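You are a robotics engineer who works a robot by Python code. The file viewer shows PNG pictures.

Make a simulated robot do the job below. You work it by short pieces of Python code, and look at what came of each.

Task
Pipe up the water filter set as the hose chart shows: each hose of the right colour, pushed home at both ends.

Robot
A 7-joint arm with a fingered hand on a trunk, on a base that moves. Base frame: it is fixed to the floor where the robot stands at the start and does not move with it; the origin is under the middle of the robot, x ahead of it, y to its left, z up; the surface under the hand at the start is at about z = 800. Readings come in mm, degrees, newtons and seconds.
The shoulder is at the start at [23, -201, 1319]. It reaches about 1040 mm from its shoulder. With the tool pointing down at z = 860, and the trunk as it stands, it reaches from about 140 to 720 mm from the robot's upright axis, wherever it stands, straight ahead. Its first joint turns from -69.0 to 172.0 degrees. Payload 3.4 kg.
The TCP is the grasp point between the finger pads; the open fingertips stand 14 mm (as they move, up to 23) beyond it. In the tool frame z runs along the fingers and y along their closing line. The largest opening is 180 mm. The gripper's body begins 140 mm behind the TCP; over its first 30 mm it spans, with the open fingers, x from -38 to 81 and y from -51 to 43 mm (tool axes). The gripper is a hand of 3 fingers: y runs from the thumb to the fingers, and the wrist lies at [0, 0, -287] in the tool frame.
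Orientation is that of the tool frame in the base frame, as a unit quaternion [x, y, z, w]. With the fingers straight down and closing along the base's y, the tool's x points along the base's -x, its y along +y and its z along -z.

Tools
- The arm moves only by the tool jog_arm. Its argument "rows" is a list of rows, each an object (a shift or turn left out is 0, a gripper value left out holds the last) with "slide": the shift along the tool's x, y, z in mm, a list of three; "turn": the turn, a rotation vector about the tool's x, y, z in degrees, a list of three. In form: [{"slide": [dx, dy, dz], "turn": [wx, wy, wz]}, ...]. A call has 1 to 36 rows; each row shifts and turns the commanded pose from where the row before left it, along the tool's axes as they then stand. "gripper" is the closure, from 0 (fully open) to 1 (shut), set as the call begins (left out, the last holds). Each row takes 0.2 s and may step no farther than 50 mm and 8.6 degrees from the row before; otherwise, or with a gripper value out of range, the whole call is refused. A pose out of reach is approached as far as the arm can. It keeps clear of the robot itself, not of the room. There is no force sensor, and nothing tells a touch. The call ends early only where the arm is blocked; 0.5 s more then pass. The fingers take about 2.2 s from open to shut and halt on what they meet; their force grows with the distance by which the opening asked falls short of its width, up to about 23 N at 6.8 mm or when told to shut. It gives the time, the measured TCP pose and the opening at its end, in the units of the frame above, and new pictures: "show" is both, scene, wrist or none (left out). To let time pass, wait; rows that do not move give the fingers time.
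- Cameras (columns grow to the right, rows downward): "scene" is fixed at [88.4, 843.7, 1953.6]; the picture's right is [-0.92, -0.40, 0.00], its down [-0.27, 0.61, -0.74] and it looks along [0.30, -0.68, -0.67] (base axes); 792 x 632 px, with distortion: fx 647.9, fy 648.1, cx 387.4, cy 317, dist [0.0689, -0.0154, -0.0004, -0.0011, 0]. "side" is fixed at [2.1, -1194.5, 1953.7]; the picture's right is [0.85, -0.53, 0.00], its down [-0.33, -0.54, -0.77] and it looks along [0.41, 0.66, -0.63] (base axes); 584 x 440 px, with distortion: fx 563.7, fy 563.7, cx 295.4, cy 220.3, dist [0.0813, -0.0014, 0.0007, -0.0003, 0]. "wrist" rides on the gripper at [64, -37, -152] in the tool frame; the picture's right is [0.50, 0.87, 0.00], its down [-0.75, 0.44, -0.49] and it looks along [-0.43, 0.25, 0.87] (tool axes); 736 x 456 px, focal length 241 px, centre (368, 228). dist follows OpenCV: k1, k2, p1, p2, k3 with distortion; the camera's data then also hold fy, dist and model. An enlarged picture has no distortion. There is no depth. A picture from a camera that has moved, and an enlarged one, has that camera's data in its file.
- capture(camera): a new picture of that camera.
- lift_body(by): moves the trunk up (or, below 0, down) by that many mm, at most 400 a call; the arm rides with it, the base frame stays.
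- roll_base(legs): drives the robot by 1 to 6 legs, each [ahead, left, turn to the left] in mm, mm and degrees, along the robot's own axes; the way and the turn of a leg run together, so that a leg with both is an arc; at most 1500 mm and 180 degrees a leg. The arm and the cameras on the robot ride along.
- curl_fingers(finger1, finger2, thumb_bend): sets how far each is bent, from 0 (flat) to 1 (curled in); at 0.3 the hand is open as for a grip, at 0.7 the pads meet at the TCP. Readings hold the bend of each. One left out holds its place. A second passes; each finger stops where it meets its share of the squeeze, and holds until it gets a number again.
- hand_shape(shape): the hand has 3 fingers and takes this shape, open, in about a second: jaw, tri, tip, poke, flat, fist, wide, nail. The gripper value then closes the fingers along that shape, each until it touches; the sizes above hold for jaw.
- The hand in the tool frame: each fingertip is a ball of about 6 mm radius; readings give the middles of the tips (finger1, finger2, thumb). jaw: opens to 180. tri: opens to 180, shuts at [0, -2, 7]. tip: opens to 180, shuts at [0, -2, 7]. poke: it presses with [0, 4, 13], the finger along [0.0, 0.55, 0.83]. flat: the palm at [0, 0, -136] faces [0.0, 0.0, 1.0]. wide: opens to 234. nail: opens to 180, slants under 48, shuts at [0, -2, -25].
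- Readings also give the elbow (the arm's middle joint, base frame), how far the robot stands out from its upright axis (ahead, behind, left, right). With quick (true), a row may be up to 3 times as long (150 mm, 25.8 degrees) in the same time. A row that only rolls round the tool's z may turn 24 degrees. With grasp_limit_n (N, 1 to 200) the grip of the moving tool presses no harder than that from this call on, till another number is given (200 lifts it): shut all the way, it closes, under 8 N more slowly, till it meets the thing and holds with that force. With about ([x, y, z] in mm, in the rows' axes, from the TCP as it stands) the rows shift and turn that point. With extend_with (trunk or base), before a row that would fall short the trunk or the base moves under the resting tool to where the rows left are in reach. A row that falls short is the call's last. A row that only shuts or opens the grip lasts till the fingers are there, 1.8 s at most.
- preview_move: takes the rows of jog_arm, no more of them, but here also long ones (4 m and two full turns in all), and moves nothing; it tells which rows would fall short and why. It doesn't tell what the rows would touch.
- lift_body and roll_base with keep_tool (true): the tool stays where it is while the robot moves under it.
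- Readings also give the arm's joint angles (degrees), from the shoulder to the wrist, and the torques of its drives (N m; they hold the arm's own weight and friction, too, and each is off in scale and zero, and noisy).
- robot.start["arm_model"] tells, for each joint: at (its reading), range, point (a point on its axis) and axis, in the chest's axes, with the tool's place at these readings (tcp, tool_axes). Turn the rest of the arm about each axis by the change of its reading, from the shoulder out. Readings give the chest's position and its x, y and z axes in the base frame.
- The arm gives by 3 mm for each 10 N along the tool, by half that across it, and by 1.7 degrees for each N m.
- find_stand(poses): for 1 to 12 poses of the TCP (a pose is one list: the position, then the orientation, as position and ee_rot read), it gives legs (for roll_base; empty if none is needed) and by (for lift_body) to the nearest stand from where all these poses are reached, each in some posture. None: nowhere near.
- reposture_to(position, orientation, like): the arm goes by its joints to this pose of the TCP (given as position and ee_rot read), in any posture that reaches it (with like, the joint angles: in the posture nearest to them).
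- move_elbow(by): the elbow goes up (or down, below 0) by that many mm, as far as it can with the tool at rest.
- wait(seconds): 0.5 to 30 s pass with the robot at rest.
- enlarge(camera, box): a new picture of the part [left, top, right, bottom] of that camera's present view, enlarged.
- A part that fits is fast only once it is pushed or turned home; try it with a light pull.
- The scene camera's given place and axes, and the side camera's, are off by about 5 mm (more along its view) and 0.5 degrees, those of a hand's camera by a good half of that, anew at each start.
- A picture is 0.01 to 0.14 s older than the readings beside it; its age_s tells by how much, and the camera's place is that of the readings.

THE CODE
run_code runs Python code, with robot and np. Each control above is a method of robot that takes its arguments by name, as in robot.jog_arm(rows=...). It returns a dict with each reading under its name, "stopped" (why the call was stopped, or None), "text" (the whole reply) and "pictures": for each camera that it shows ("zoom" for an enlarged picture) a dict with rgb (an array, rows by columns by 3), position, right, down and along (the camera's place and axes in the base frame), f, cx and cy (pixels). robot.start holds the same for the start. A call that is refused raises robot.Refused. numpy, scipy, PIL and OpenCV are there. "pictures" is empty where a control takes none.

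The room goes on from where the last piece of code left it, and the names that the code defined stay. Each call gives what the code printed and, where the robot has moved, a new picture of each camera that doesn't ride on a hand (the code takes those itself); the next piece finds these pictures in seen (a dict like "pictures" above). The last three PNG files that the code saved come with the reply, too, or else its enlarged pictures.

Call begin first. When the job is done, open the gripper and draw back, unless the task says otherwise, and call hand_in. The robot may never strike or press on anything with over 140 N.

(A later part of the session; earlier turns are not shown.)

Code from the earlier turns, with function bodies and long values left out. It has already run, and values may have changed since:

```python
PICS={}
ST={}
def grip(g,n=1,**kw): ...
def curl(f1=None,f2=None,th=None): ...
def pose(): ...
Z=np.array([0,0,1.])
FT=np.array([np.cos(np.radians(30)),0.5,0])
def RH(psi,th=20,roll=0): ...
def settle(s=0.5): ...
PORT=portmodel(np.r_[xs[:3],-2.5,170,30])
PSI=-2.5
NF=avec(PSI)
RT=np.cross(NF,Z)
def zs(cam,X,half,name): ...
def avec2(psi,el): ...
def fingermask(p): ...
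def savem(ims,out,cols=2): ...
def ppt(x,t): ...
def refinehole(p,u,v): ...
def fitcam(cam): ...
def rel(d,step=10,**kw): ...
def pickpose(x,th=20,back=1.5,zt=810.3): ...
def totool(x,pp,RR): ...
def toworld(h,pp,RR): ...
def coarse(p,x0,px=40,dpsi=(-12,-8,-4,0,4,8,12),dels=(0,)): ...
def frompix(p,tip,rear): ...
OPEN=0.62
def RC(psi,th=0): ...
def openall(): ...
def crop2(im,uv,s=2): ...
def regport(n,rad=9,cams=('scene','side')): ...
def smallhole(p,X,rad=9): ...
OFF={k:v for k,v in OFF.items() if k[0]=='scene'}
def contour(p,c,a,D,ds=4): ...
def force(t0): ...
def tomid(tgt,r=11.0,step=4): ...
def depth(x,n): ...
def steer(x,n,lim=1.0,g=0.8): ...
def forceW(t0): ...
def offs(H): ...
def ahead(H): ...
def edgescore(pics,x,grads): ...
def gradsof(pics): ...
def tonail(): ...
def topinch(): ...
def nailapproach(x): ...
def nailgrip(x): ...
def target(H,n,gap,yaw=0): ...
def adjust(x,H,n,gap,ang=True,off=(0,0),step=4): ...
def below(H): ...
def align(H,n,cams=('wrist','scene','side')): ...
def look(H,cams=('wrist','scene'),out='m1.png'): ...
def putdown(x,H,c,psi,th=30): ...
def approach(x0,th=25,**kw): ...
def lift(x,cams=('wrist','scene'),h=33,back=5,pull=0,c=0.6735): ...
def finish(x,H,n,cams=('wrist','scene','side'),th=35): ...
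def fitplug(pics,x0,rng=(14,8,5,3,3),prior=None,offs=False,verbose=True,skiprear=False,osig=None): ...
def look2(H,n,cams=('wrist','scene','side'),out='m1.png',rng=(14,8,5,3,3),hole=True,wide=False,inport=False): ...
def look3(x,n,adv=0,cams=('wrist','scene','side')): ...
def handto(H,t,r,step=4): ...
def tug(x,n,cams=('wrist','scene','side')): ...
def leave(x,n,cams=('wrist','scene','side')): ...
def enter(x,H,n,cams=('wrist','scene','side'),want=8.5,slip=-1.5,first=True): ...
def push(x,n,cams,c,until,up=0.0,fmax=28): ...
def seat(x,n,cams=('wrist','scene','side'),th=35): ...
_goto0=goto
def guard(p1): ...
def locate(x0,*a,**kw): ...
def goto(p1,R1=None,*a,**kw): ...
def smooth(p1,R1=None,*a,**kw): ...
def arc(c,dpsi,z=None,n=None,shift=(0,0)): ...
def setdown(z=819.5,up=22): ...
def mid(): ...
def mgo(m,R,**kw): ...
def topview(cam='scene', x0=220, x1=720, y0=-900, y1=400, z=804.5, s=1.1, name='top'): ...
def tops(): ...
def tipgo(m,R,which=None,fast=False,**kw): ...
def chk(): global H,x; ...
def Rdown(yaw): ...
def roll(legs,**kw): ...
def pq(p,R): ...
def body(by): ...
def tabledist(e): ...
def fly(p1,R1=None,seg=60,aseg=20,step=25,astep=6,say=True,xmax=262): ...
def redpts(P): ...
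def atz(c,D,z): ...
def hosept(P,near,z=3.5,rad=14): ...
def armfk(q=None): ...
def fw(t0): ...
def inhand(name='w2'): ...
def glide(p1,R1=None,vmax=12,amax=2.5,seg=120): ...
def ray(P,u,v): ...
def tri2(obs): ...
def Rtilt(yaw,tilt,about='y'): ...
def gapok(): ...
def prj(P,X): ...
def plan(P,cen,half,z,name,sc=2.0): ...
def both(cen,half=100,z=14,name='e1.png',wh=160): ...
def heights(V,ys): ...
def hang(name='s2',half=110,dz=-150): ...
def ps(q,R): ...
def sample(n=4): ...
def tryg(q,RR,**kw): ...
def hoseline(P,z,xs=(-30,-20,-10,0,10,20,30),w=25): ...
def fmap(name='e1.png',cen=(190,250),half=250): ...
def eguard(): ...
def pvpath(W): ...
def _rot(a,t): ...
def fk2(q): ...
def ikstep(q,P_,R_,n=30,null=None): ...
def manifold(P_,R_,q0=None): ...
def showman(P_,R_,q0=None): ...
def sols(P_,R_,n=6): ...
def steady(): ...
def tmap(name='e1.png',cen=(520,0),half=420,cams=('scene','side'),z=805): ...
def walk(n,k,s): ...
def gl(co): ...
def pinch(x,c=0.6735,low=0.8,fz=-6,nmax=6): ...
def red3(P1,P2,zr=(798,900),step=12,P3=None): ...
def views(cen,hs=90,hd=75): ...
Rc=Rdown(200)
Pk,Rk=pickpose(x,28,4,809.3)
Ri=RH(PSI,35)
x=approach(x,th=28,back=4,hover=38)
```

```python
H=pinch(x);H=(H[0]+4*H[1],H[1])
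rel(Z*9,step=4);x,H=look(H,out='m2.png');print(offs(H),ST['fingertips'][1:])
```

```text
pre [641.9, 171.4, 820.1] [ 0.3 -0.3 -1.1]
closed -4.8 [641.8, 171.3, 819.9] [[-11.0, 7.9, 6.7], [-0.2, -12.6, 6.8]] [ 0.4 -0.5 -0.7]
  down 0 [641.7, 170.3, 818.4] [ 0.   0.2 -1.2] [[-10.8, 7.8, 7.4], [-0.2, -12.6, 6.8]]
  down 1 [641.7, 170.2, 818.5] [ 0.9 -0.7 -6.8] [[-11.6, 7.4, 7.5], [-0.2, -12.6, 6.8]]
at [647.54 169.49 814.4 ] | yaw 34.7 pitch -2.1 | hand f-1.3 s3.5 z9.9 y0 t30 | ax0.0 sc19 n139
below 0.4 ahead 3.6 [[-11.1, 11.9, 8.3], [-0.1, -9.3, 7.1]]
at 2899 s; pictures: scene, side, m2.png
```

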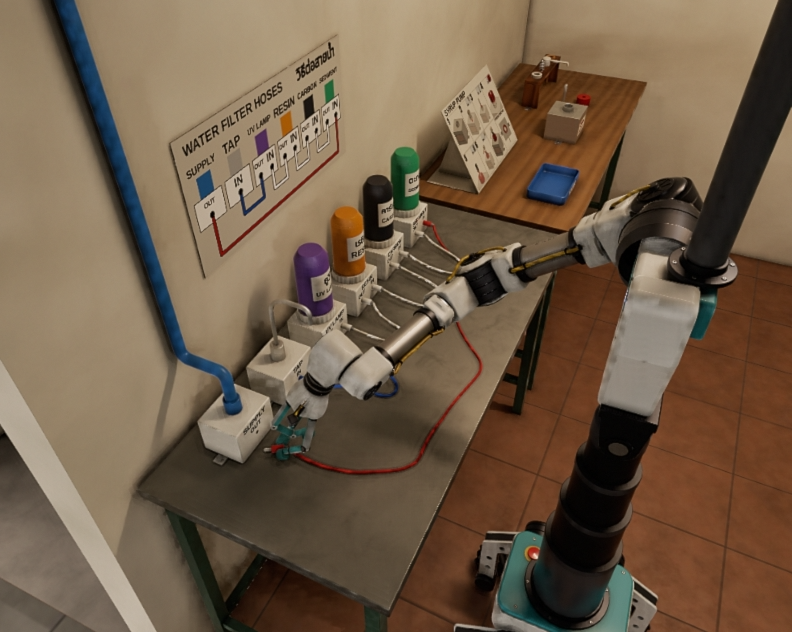

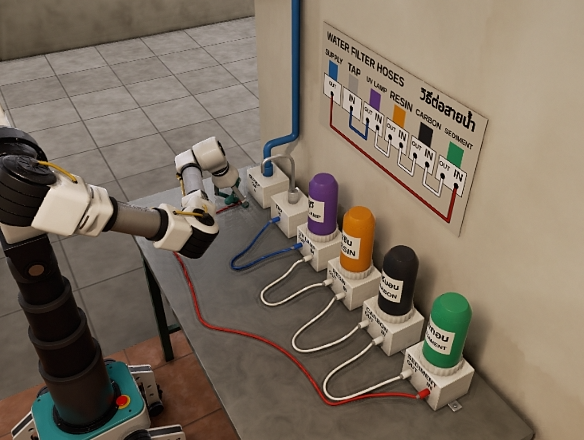

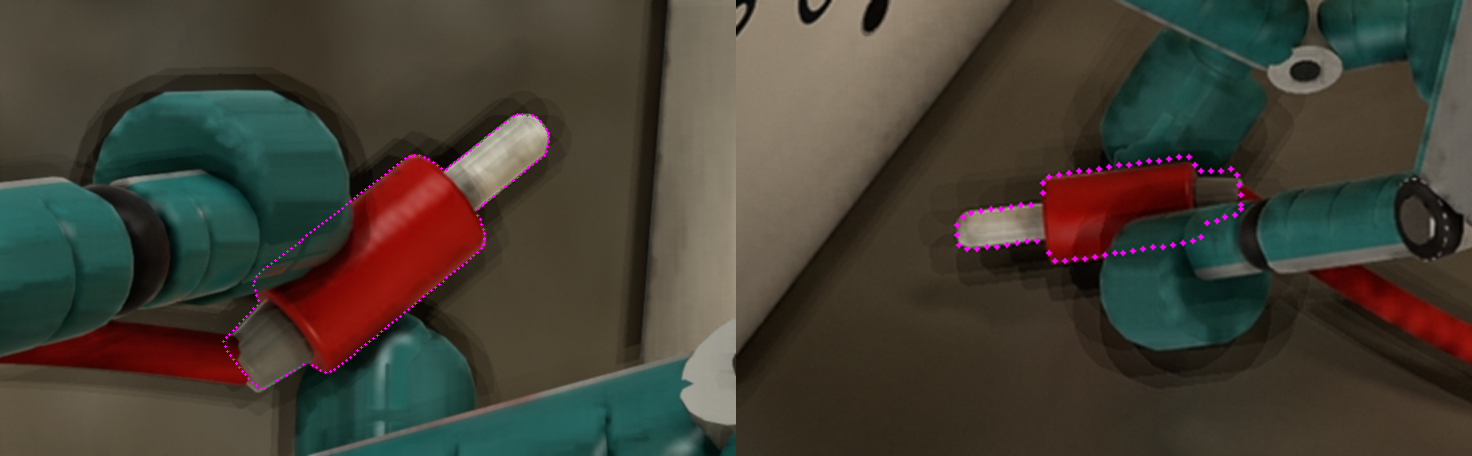

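```python
rel(Z*26,step=4);x,H=look2(H,'sup',out='m2.png');print(offs(H),ST['fingertips'][1:])
if below(H)<3.5 and look2.sc>7 and not look2.lost:
    x,H=align(H,'sup'); print(ST['joint angles'])
```

```text
in -24.3 right -16.2 up -1.5 | yaw 29.7 pitch -2.8 | hand f-2.0 s4.4 z10.1 y6 t31 | ax0.0 sc22 n143 hole
below 0.4 ahead 4.5 [[-14.6, 10.9, 8.2], [-0.1, -8.5, 6.8]]
in -16.7 right 0.3 up -1.4 | yaw 0.3 pitch 0.2 | hand f-2.3 s4.8 z10.8 y6 t30 | ax0.0 sc18 n141 hole
in -5.8 right 0.4 up 0.1 | yaw -0.2 pitch -0.7 | hand f-2.3 s5.0 z11.4 y6 t31 | ax0.0 sc20 n139 hole
below 1.6 ahead 5.0
[51.3, -3.2, -78.2, 73.3, 20.0, -80.4, 132.4]
at 2906 s; pictures: scene, side, m2.png, m1.png
```

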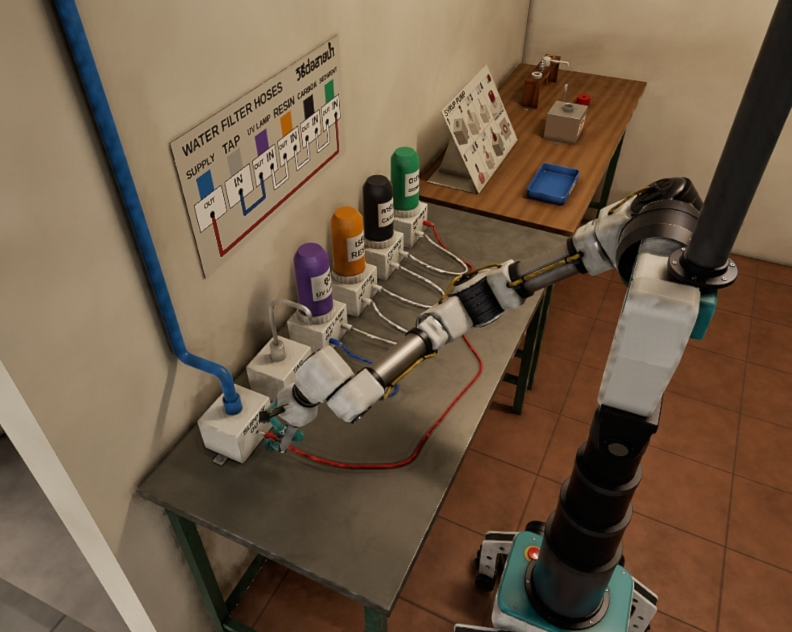

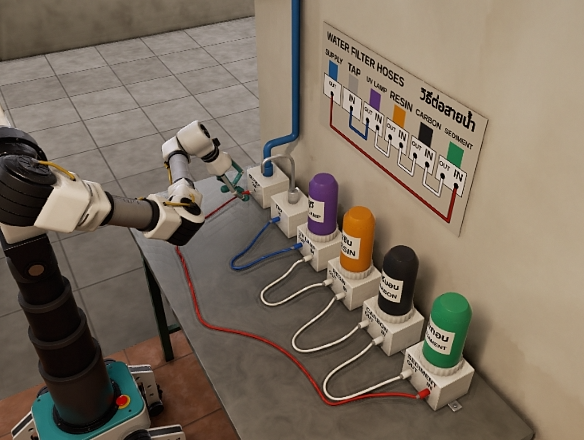

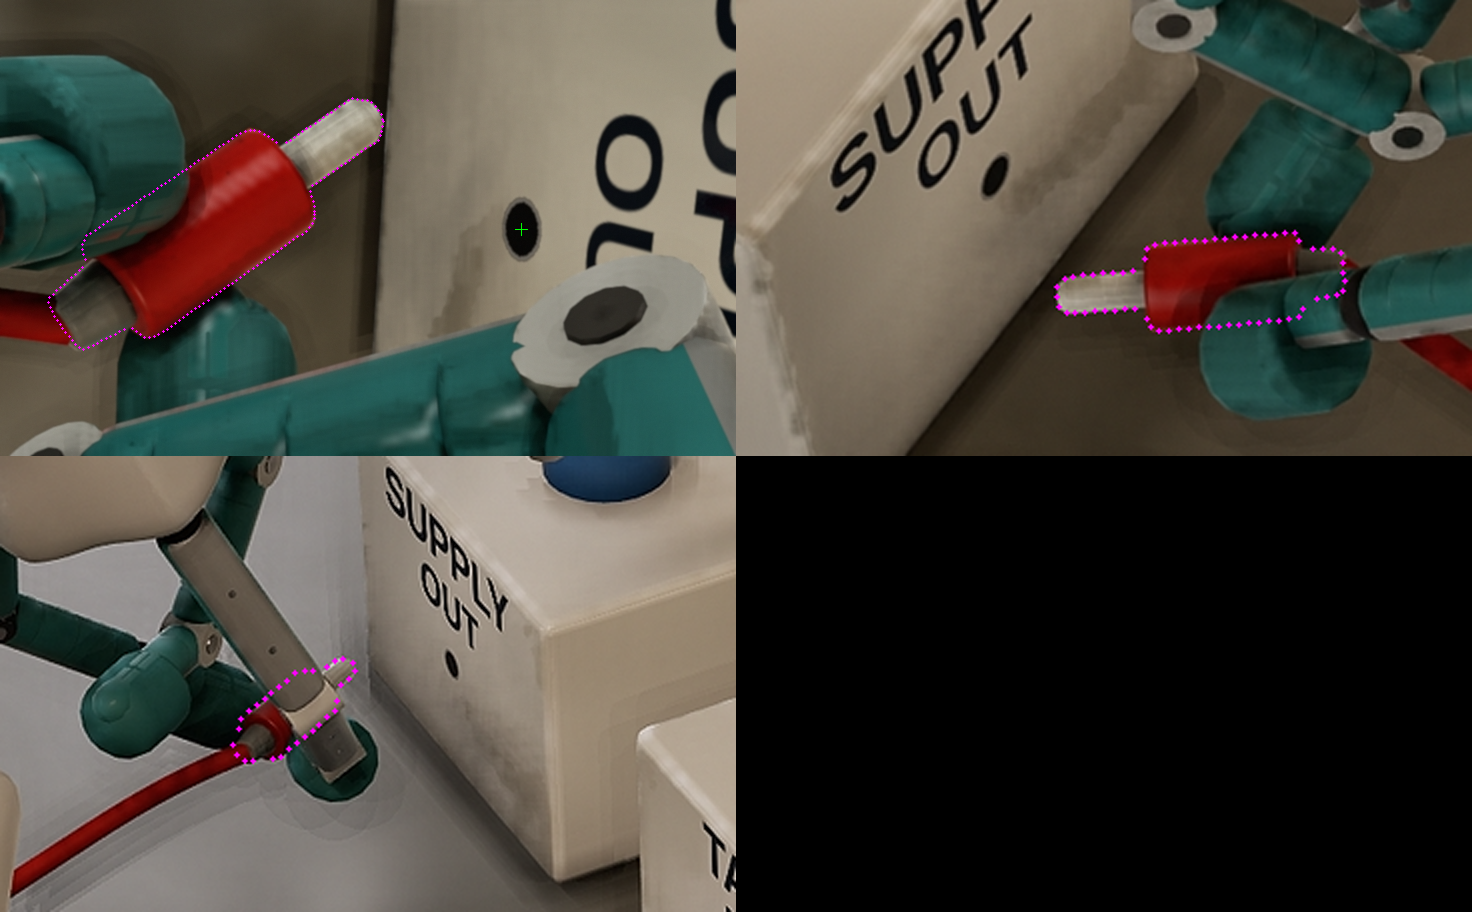

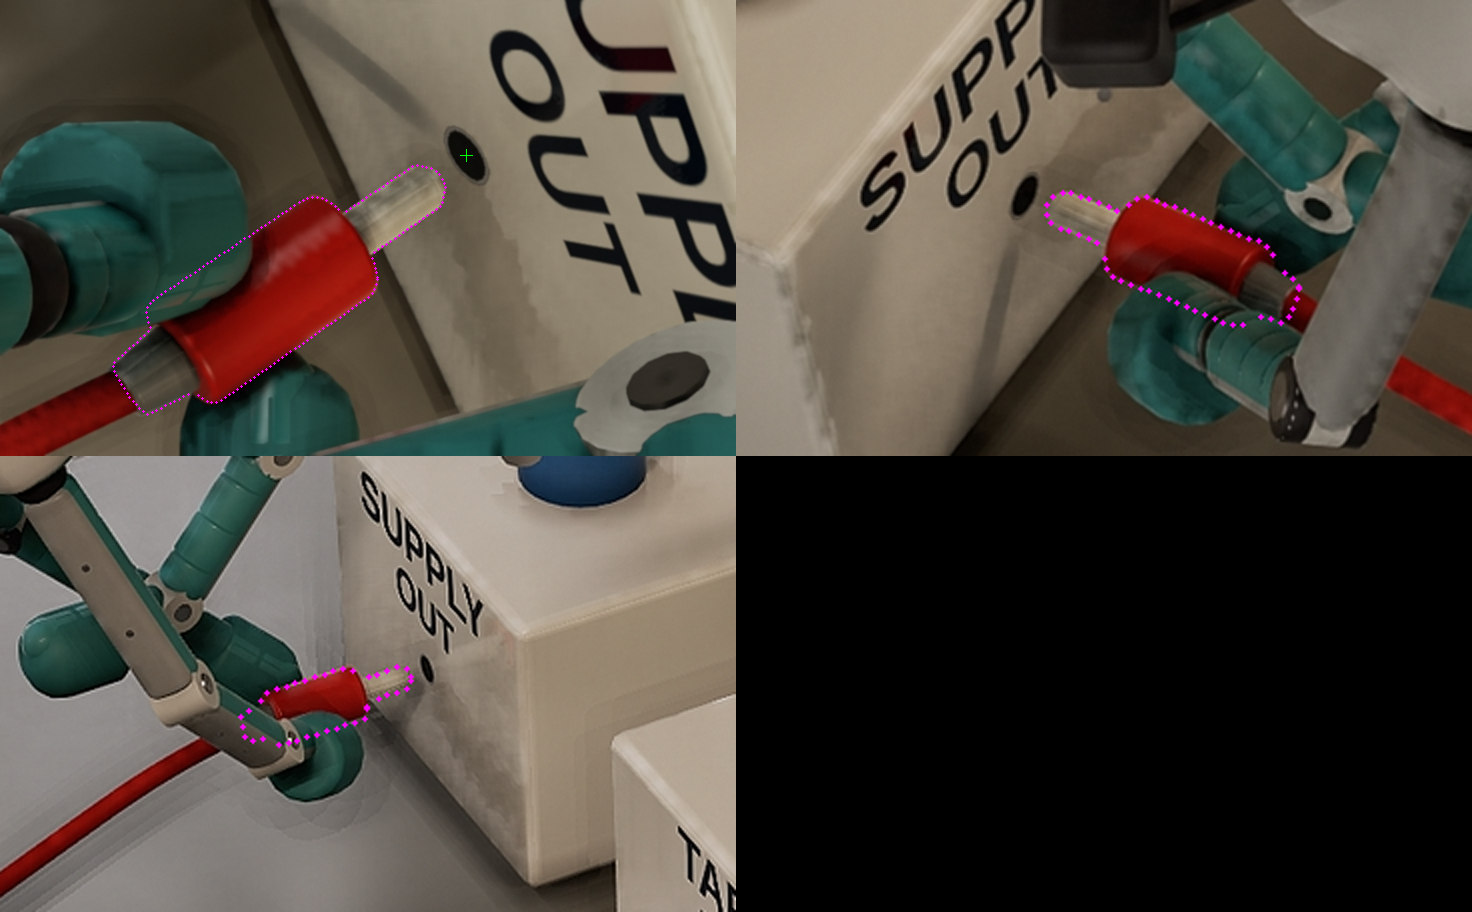

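```python
x,H,ok=enter(x,H,'sup');print(ok)
```

```text
in 3.1 right -0.5 up -0.1 | yaw -0.2 pitch -0.6 | hand f-2.3 s4.7 z10.5 y6 t31 | ax0.0 sc18 n114
  F [ 0.6 -0.3 -0.5] below 0.9 ahead 4.5
in 4.0 right -0.0 up 0.0 | yaw -0.7 pitch -0.1 | hand f-2.9 s4.9 z11.1 y6 t30 | ax0.5 sc19 n112
  F [ 2.  -0.3 -0.3] below 1.5 ahead 4.3
in 5.1 right 0.0 up -0.1 | yaw -1.1 pitch 0.0 | hand f-3.5 s4.4 z10.4 y7 t30 | ax0.0 sc18 n109
  F [ 3.8 -0.  -0.4] below 1.2 ahead 3.4
in 5.8 right 0.0 up -0.0 | yaw -1.7 pitch 0.6 | hand f-4.5 s4.0 z10.1 y8 t29 | ax0.0 sc20 n108
  F [ 4.9  0.  -0.8] below 0.9 ahead 3.3
in 8.1 right -0.0 up -0.1 | yaw 0.3 pitch 1.5 | hand f-5.8 s3.8 z10.0 y5 t28 | ax0.5 sc22 n91
  F [ 4.4  0.1 -0.4] below 1.4 ahead 2.1
in 9.9 right 0.0 up -0.3 | yaw -0.3 pitch -0.4 | hand f-6.2 s4.0 z10.4 y6 t30 | ax0.0 sc21 n90
  F [ 4.6  0.2 -0.1] below 1.2 ahead 2.1
True
at 2911 s; pictures: scene, side, m1.png
```

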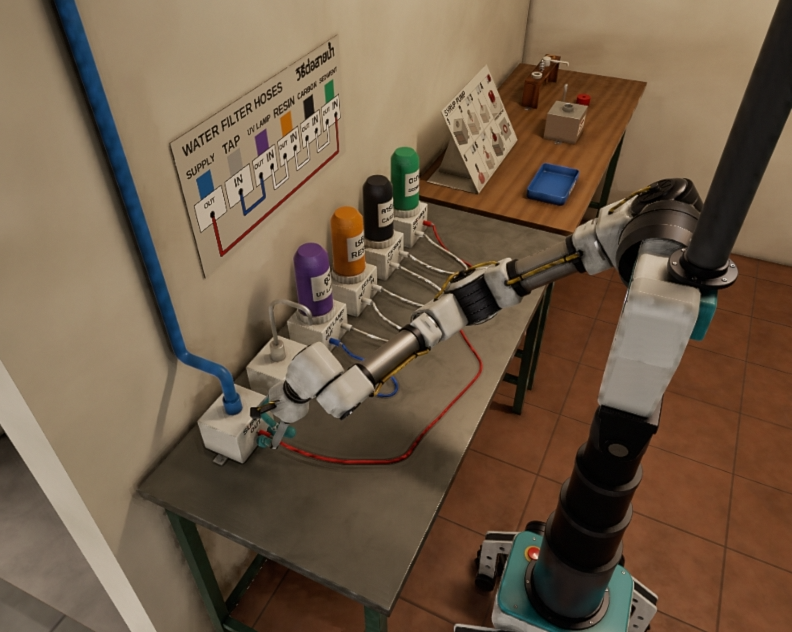

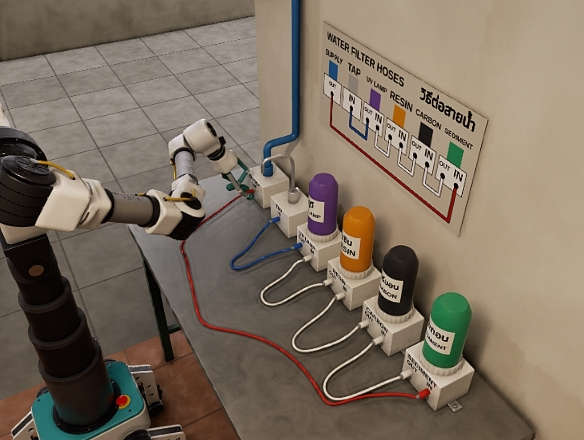

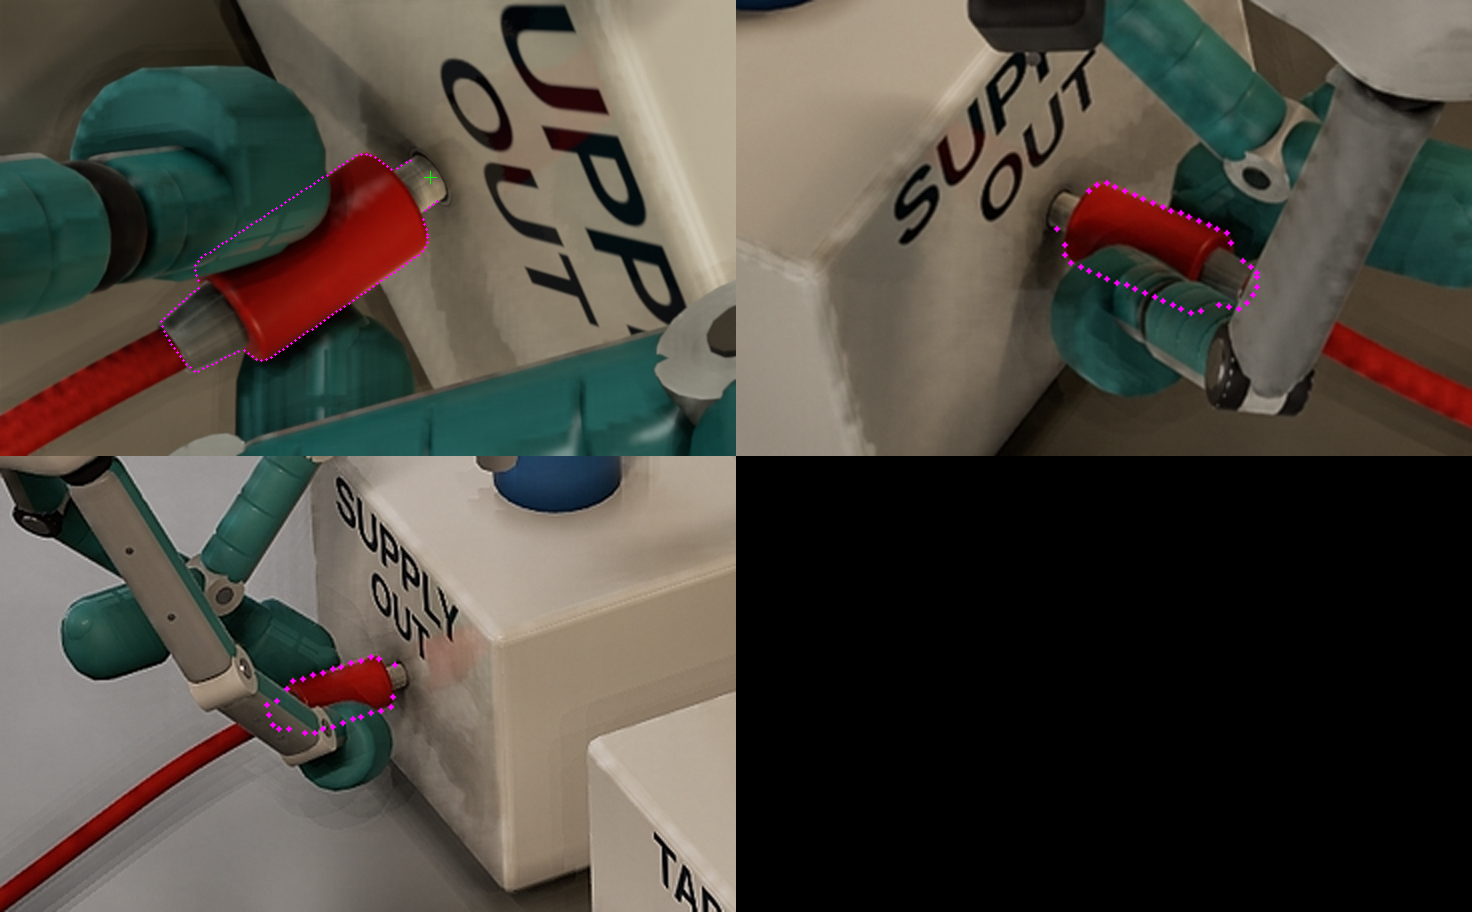

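```python
x,ok=seat(x,'sup');print(ok,depth(x,'sup'))
```

```text
in 10.1 right 0.1 up -0.1 | yaw -0.1 pitch 0.4 | hand f-8.0 s3.0 z10.0 y6 t30 | ax0.0 sc29 n138
in 10.0 right -0.0 up -0.2 | yaw -0.1 pitch -0.6 | hand f11.9 s-1.0 z17.8 y0 t36 | ax0.0 sc23 n133
in 11.2 right 0.3 up -1.0 | yaw 2.3 pitch 1.4 | hand f11.1 s1.3 z21.1 y-3 t34 | ax0.0 sc14 n120
   below 3.2 ahead 20.0 [[-7.3, 6.0, 7.4], [0.1, -8.4, 7.3]]
in 11.8 right 1.0 up -2.1 | yaw -0.1 pitch 0.3 | hand f10.2 s2.0 z21.8 y-0 t35 | ax0.0 sc14 n115
  F [ 4.1 -0.2  0.2] below 4.2 ahead 20.6 [[-8.1, 4.9, 5.9], [0.1, -8.4, 7.3]]
in 10.5 right 0.0 up -0.3 | yaw 0.1 pitch -0.0 | hand f9.9 s1.2 z20.1 y-0 t35 | ax0.0 sc21 n131
in 10.1 right 0.1 up -0.4 | yaw -0.8 pitch -1.2 | hand f10.0 s1.0 z19.5 y1 t36 | ax0.0 sc23 n132
in 10.7 right 0.1 up -0.8 | yaw 0.9 pitch -0.8 | hand f11.9 s0.7 z19.9 y-1 t36 | ax0.0 sc17 n122
   below 0.7 ahead 21.5 [[-8.2, 4.5, 6.6], [-0.7, -9.7, 6.8]]
in 11.0 right 0.0 up -0.3 | yaw 0.7 pitch 0.3 | hand f10.8 s1.1 z20.9 y-1 t35 | ax0.0 sc14 n122
  F [ 4.7 -0.6 -0.3] below 2.5 ahead 21.2 [[-8.2, 4.5, 6.6], [-0.7, -9.7, 6.8]]
in 11.8 right 0.6 up -1.5 | yaw 0.4 pitch 1.2 | hand f10.2 s1.4 z21.2 y-0 t34 | ax0.0 sc15 n117
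  F [ 6.6 -0.8 -0.5] below 2.7 ahead 20.8 [[-9.1, 3.6, 7.3], [-0.1, -10.1, 7.3]]
in 12.6 right 0.7 up -1.9 | yaw 1.0 pitch 2.7 | hand f7.8 s2.8 z21.3 y-1 t33 | ax0.0 sc14 n106
  F [ 6.3  0.  -0.6] below 4.0 ahead 17.4 [[-9.0, 6.0, 9.4], [0.0, -9.4, 7.7]]
in 12.3 right 0.0 up -0.6 | yaw 2.2 pitch 1.6 | hand f8.8 s2.0 z19.6 y-3 t34 | ax-0.5 sc21 n130
in 11.4 right -0.0 up -0.6 | yaw 0.5 pitch -1.6 | hand f9.0 s1.2 z17.8 y-1 t37 | ax0.0 sc23 n129
in 12.5 right 0.4 up -1.1 | yaw 1.9 pitch 0.9 | hand f11.2 s0.6 z20.6 y-2 t34 | ax0.0 sc16 n120
   below 2.7 ahead 20.5 [[-8.1, 5.5, 7.8], [0.3, -8.6, 5.8]]
in 12.8 right 0.9 up -2.2 | yaw 0.8 pitch -0.0 | hand f10.5 s1.3 z21.6 y-1 t35 | ax0.0 sc15 n117
  F [ 3.6 -1.3  0.7] below 3.6 ahead 20.5 [[-8.1, 5.5, 7.8], [0.3, -8.6, 5.8]]
in 12.9 right 1.1 up -2.4 | yaw 0.3 pitch -0.3 | hand f9.5 s1.6 z21.5 y-0 t35 | ax-0.5 sc14 n115
  F [ 7.7 -2.  -0.3] below 3.1 ahead 20.8 [[-9.7, 4.0, 7.6], [0.4, -10.6, 6.3]]
in 12.6 right 0.1 up 0.2 | yaw 0.6 pitch 3.6 | hand f7.8 s2.9 z20.7 y-1 t32 | ax0.0 sc14 n107
  F [ 9.5 -0.  -1.2] below 4.2 ahead 16.6 [[-9.6, 7.6, 7.7], [0.5, -8.5, 9.1]]
in 11.6 right -0.1 up -0.2 | yaw -1.2 pitch -0.8 | hand f9.3 s0.5 z20.0 y1 t36 | ax0.0 sc23 n128
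in 11.7 right -0.0 up -0.2 | yaw -1.1 pitch -0.6 | hand f9.4 s0.6 z20.1 y1 t36 | ax0.0 sc23 n128
in 13.0 right 0.3 up -0.7 | yaw 2.5 pitch 2.4 | hand f11.0 s1.9 z20.7 y-3 t33 | ax0.0 sc14 n115
   below 3.7 ahead 20.2 [[-8.4, 5.7, 6.3], [0.9, -8.9, 6.8]]
in 13.2 right 1.2 up -2.6 | yaw 0.8 pitch -0.3 | hand f10.7 s2.3 z20.8 y-1 t36 | ax-0.5 sc15 n115
  F [ 3.8 -1.1 -1.2] below 2.2 ahead 20.0 [[-9.3, 6.3, 7.9], [0.9, -8.9, 6.8]]
in 17.0 right -0.1 up 0.8 | yaw 1.9 pitch 5.6 | hand f12.4 s2.4 z21.9 y-2 t30 | ax3.5 sc12 n115
  F [ 6.4 -1.8 -0.6] below 3.8 ahead 21.8 [[-9.3, 6.3, 7.9], [-0.4, -8.5, 7.8]]
  last F [ 7.2 -2.6  0.1]
in 12.2 right -0.1 up -0.2 | yaw 0.1 pitch 0.9 | hand f8.5 s2.3 z18.4 y-0 t34 | ax-3.5 sc21 n128
False 12.22888327403803
at 2940 s; pictures: scene, side, m2.png, m1.png
```

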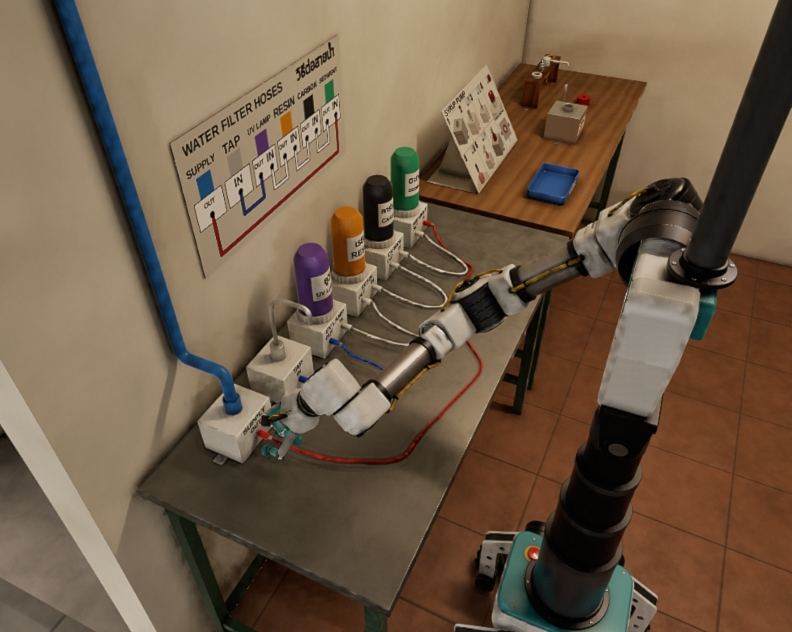

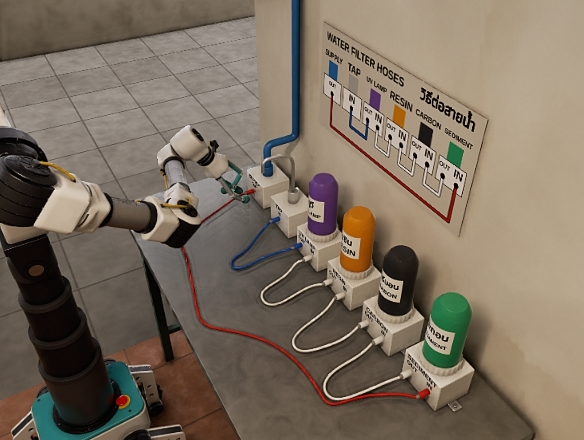

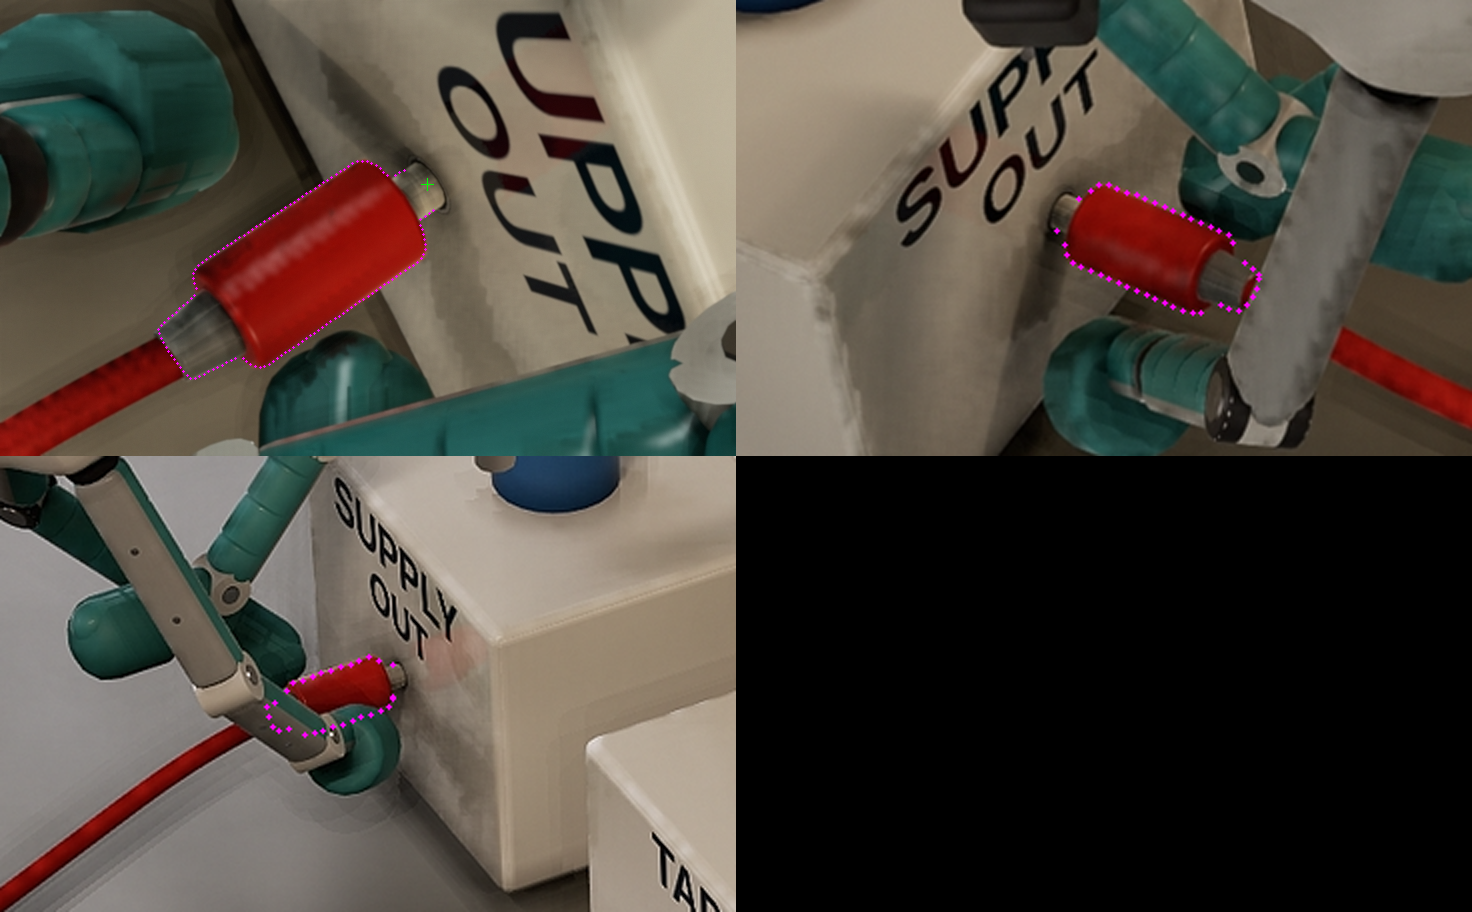

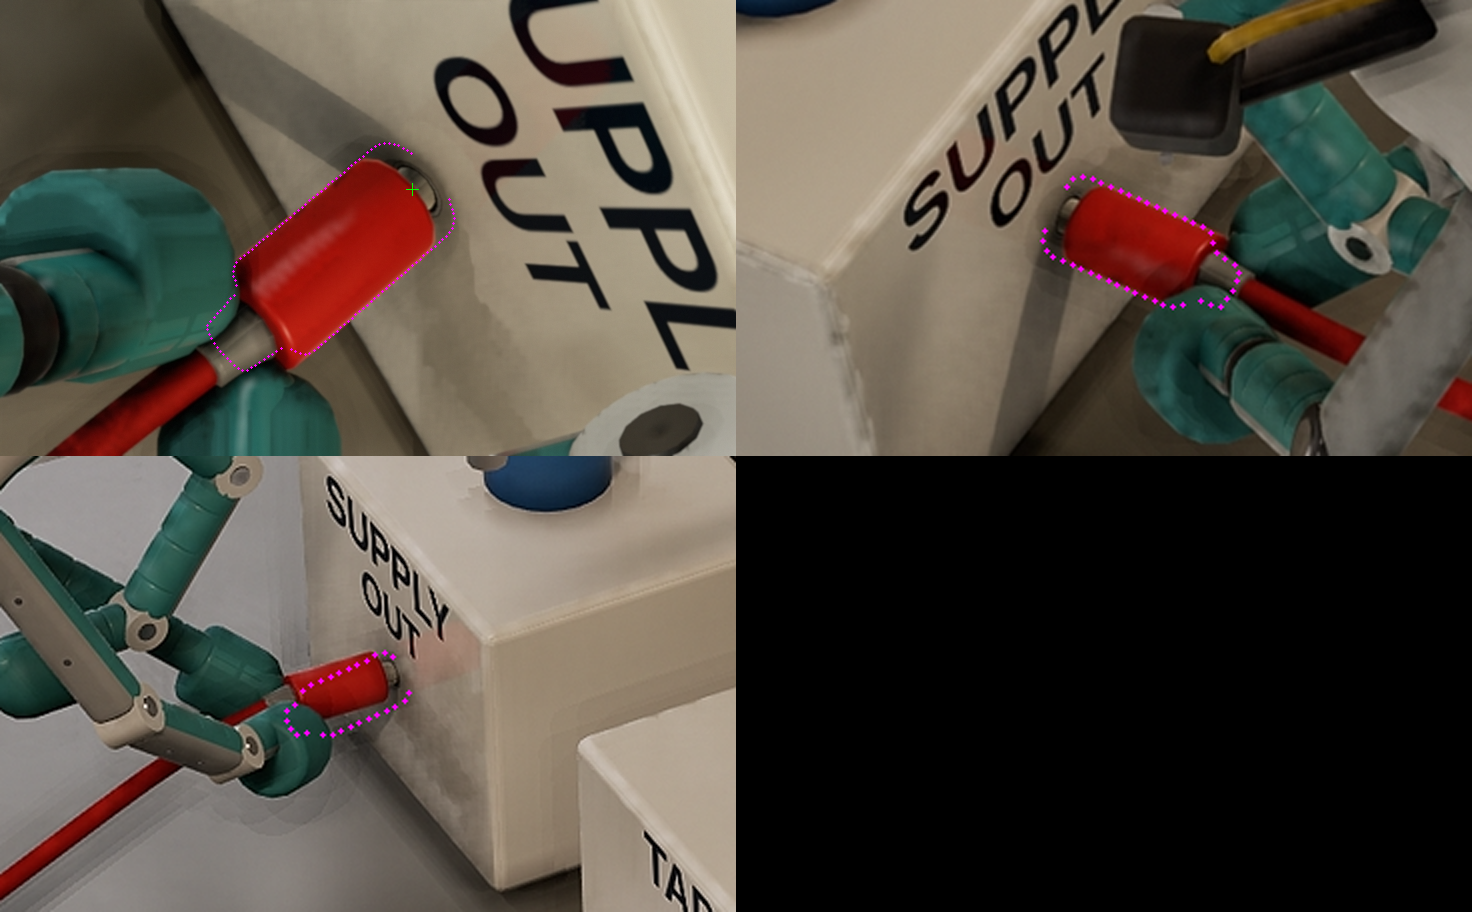

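```python
def axdepth(n):
    pics=look2.pics;gr=gradsof(pics);best=[]
    for d in np.arange(8,17.6,0.5):
        for yw in(-2,0,2):
            for el in(-3,-1.5,0,1.5):
                a=avec2(PSI+yw,el);tip=PORT[n]+NF*2+a*(d-2)
                best.append((edgescore(pics,np.r_[tip-a*29,PSI+yw,el],gr),d,yw,el))
    return np.round(max(best),1)
def onaxis(n,d): return np.r_[PORT[n]+NF*(d-29),PSI,0]
def tipsrel(n):
    pp,RR=pose();m=pp+RR@((np.array(ST['fingertips'][1])+np.array(ST['fingertips'][2]))/2)-PORT[n];return np.round([m@NF,m@RT,m[2]],1)
n='sup'
x,H=look3(onaxis(n,12),n);print(axdepth(n),tipsrel(n))
pp,RR=pose();rel(RR@(H[0]-H[1]*20-(-5*FT+7*Z))+Z*1.0,step=4);print(tipsrel(n))
curl(None,0.692,0.692);settle();t0=np.array(ST['joint torques']);m0=tipsrel(n)
x,H=look3(onaxis(n,12),n);print(axdepth(n),m0);savem(look2.ims,'m2.png')
for k in range(5):
    rel(NF*2.5,step=1.5);F=force(t0);x,H=look3(onaxis(n,13),n);ad=axdepth(n);print('  F',F,ad,tipsrel(n),ST['fingertips'][1:])
    if F[0]>22 or ad[1]>15.4 or abs(ad[3])>2.9 and abs(tipsrel(n)[2]-m0[2])>3: break
savem(look2.ims,'m1.png')
```

```text
in 11.9 right -0.0 up -0.4 | yaw -0.9 pitch -1.0 | hand f8.6 s2.0 z17.6 y1 t36 | ax0.0 sc23 n129
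[22.6 11.5 -2.  -1.5] [-39.2  -2.4  -3.6]
[-42.   -0.4  -2.3]
in 11.9 right 0.0 up -0.3 | yaw 0.0 pitch -0.0 | hand f11.3 s0.8 z20.3 y-0 t35 | ax0.0 sc17 n119
[17.3 11.  -2.  -3. ] [-37.   -0.    1.5]
in 11.9 right 0.1 up -0.1 | yaw 0.0 pitch 0.4 | hand f10.8 s0.9 z20.0 y-0 t35 | ax0.0 sc14 n116
  F [ 4.  -1.  -0.7] [15.5 11.5 -2.  -1.5] [-36.   -0.4   0.6] [[-8.0, 4.5, 7.8], [-0.4, -8.8, 8.8]]
in 12.1 right 0.1 up -0.2 | yaw -0.9 pitch 0.6 | hand f10.1 s1.0 z19.7 y1 t34 | ax0.0 sc14 n113
  F [ 6.5 -1.  -0.6] [15.2 12.  -2.   1.5] [-35.1  -1.5   0.6] [[-9.0, 5.7, 6.4], [-0.4, -8.8, 8.8]]
in 12.1 right 0.0 up -0.0 | yaw -0.7 pitch 1.8 | hand f7.7 s0.8 z17.9 y1 t33 | ax0.0 sc14 n108
  F [ 5.1 -0.3  0.7] [14.  11.5 -2.   0. ] [-33.7   0.5   0.3] [[-9.5, 5.1, 8.0], [-1.0, -9.0, 7.5]]
in 12.3 right 0.0 up 0.1 | yaw -1.3 pitch 1.7 | hand f6.7 s1.0 z18.2 y2 t33 | ax0.5 sc14 n105
  F [ 9.6 -1.  -0.3] [14.8 12.  -2.   1.5] [-31.3  -2.3   1.6] [[-10.4, 4.7, 7.0], [0.1, -9.8, 8.2]]
in 13.9 right 0.4 up -0.5 | yaw 1.2 pitch 6.0 | hand f3.6 s2.2 z19.9 y-2 t29 | ax0.0 sc19 n105
  F [ 8.  -2.1 -1.6] [14.8 12.5 -2.   1.5] [-31.   -0.7   0.1] [[-13.1, 3.5, 8.8], [0.0, -11.8, 7.1]]
at 2947 s; pictures: scene, side, m2.png, m1.png
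```

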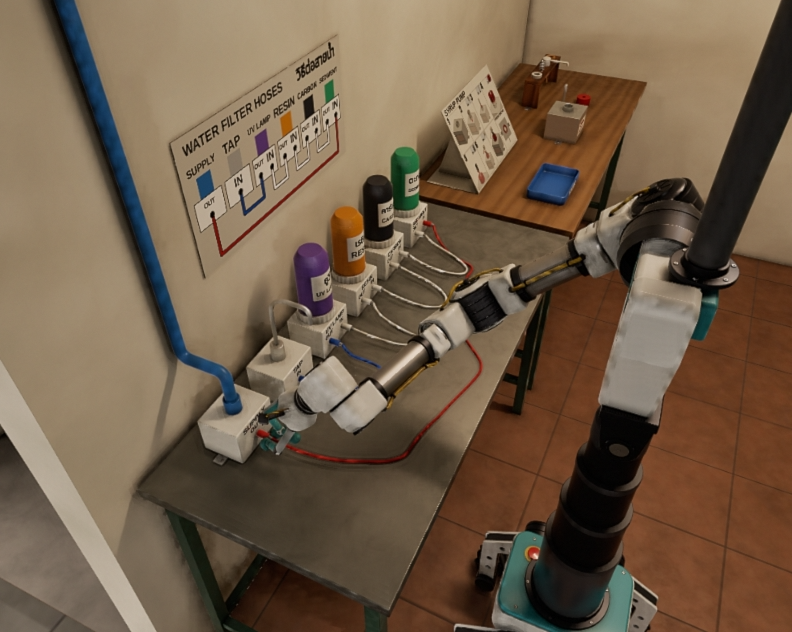

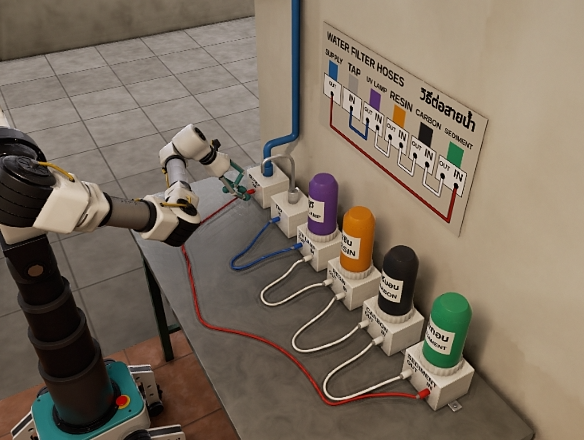

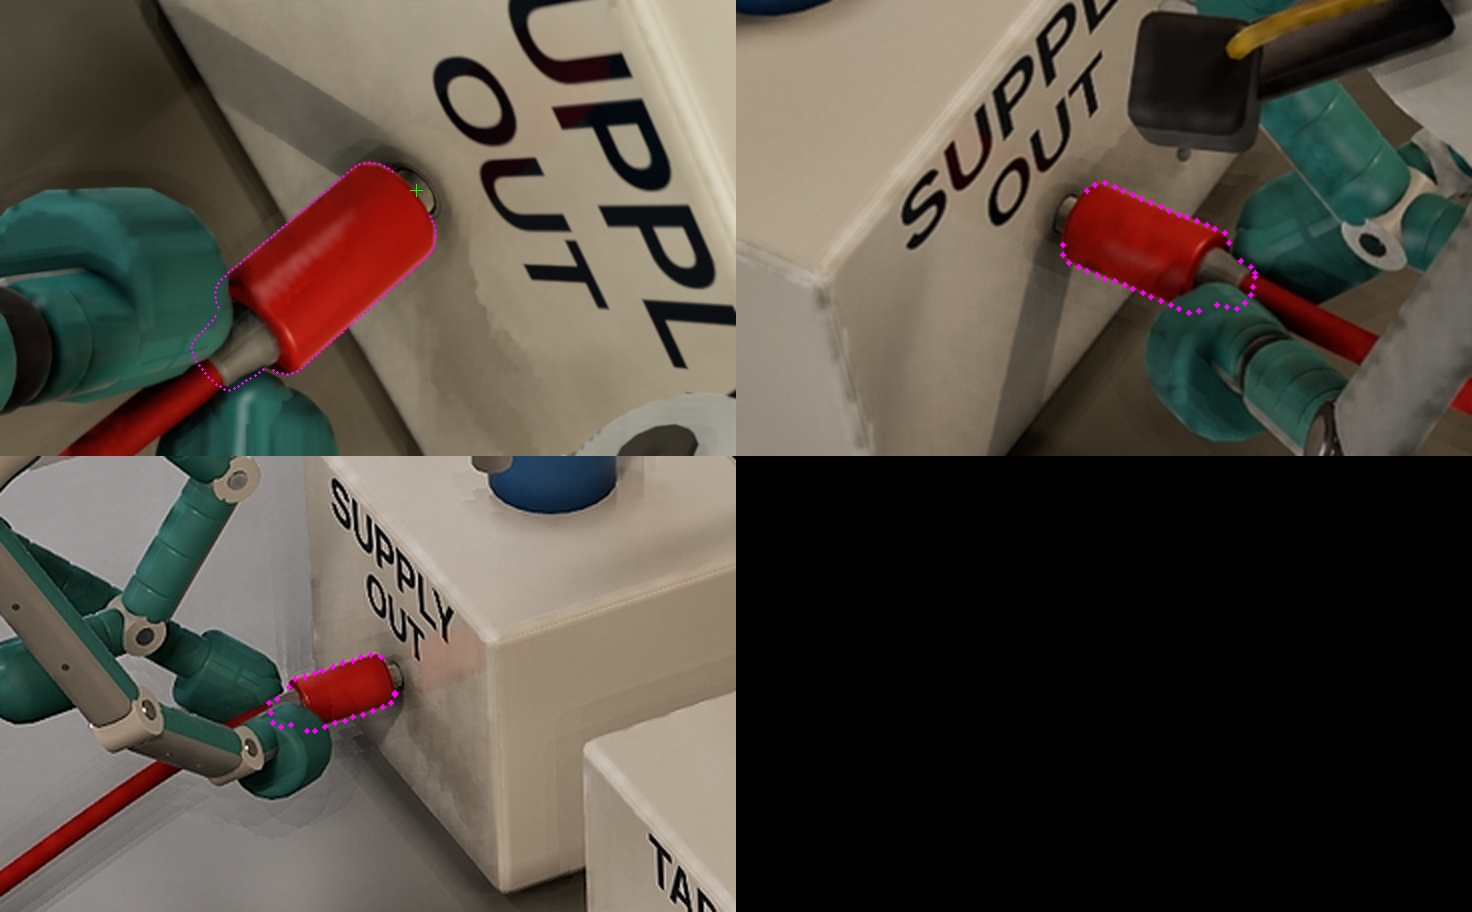

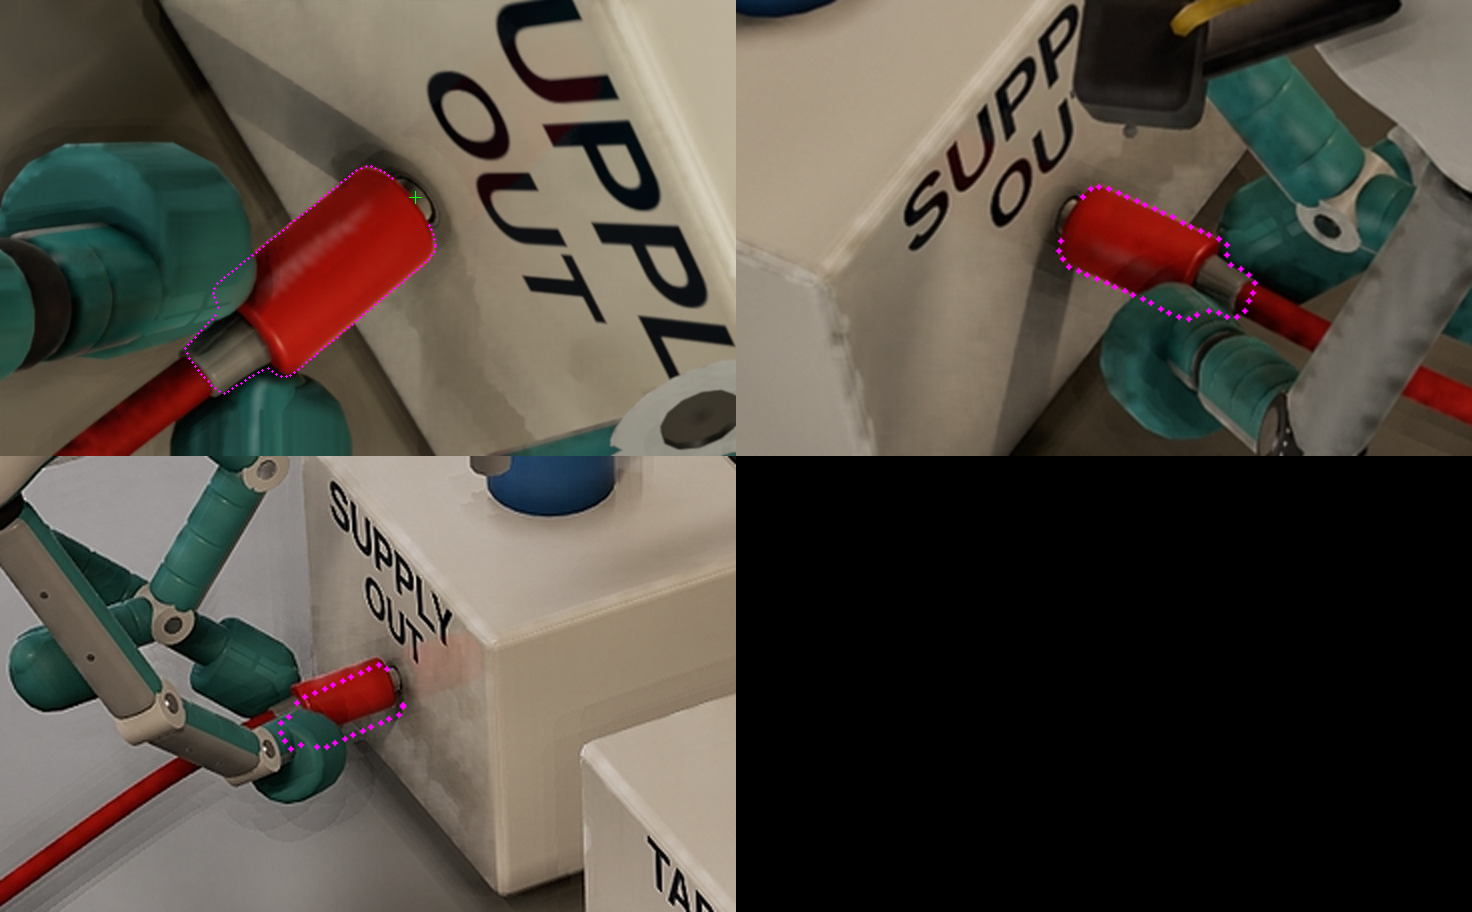

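```python
for k in range(4):
    rel(NF*2.0,step=1.0);F=force(t0);x,H=look3(onaxis(n,max(13,ad[1])),n);ad=axdepth(n);tr=tipsrel(n);print('  F',F,ad,tr,ST['fingertips'][1:])
    if F[0]>22 or ad[1]>15.4 or (ad[1]-29-tr[0])<11: break
savem(look2.ims,'m1.png')
```

```text
in 16.8 right -0.2 up 0.4 | yaw 0.8 pitch 3.3 | hand f4.3 s1.2 z17.8 y-1 t32 | ax0.5 sc17 n106
  F [ 5.7 -1.8 -3.1] [18.8 16.5 -2.  -3. ] [-26.9  -1.4  -0.3] [[-12.7, 4.3, 7.8], [0.0, -12.0, 9.3]]
at 2948 s; pictures: scene, side, m1.png
```

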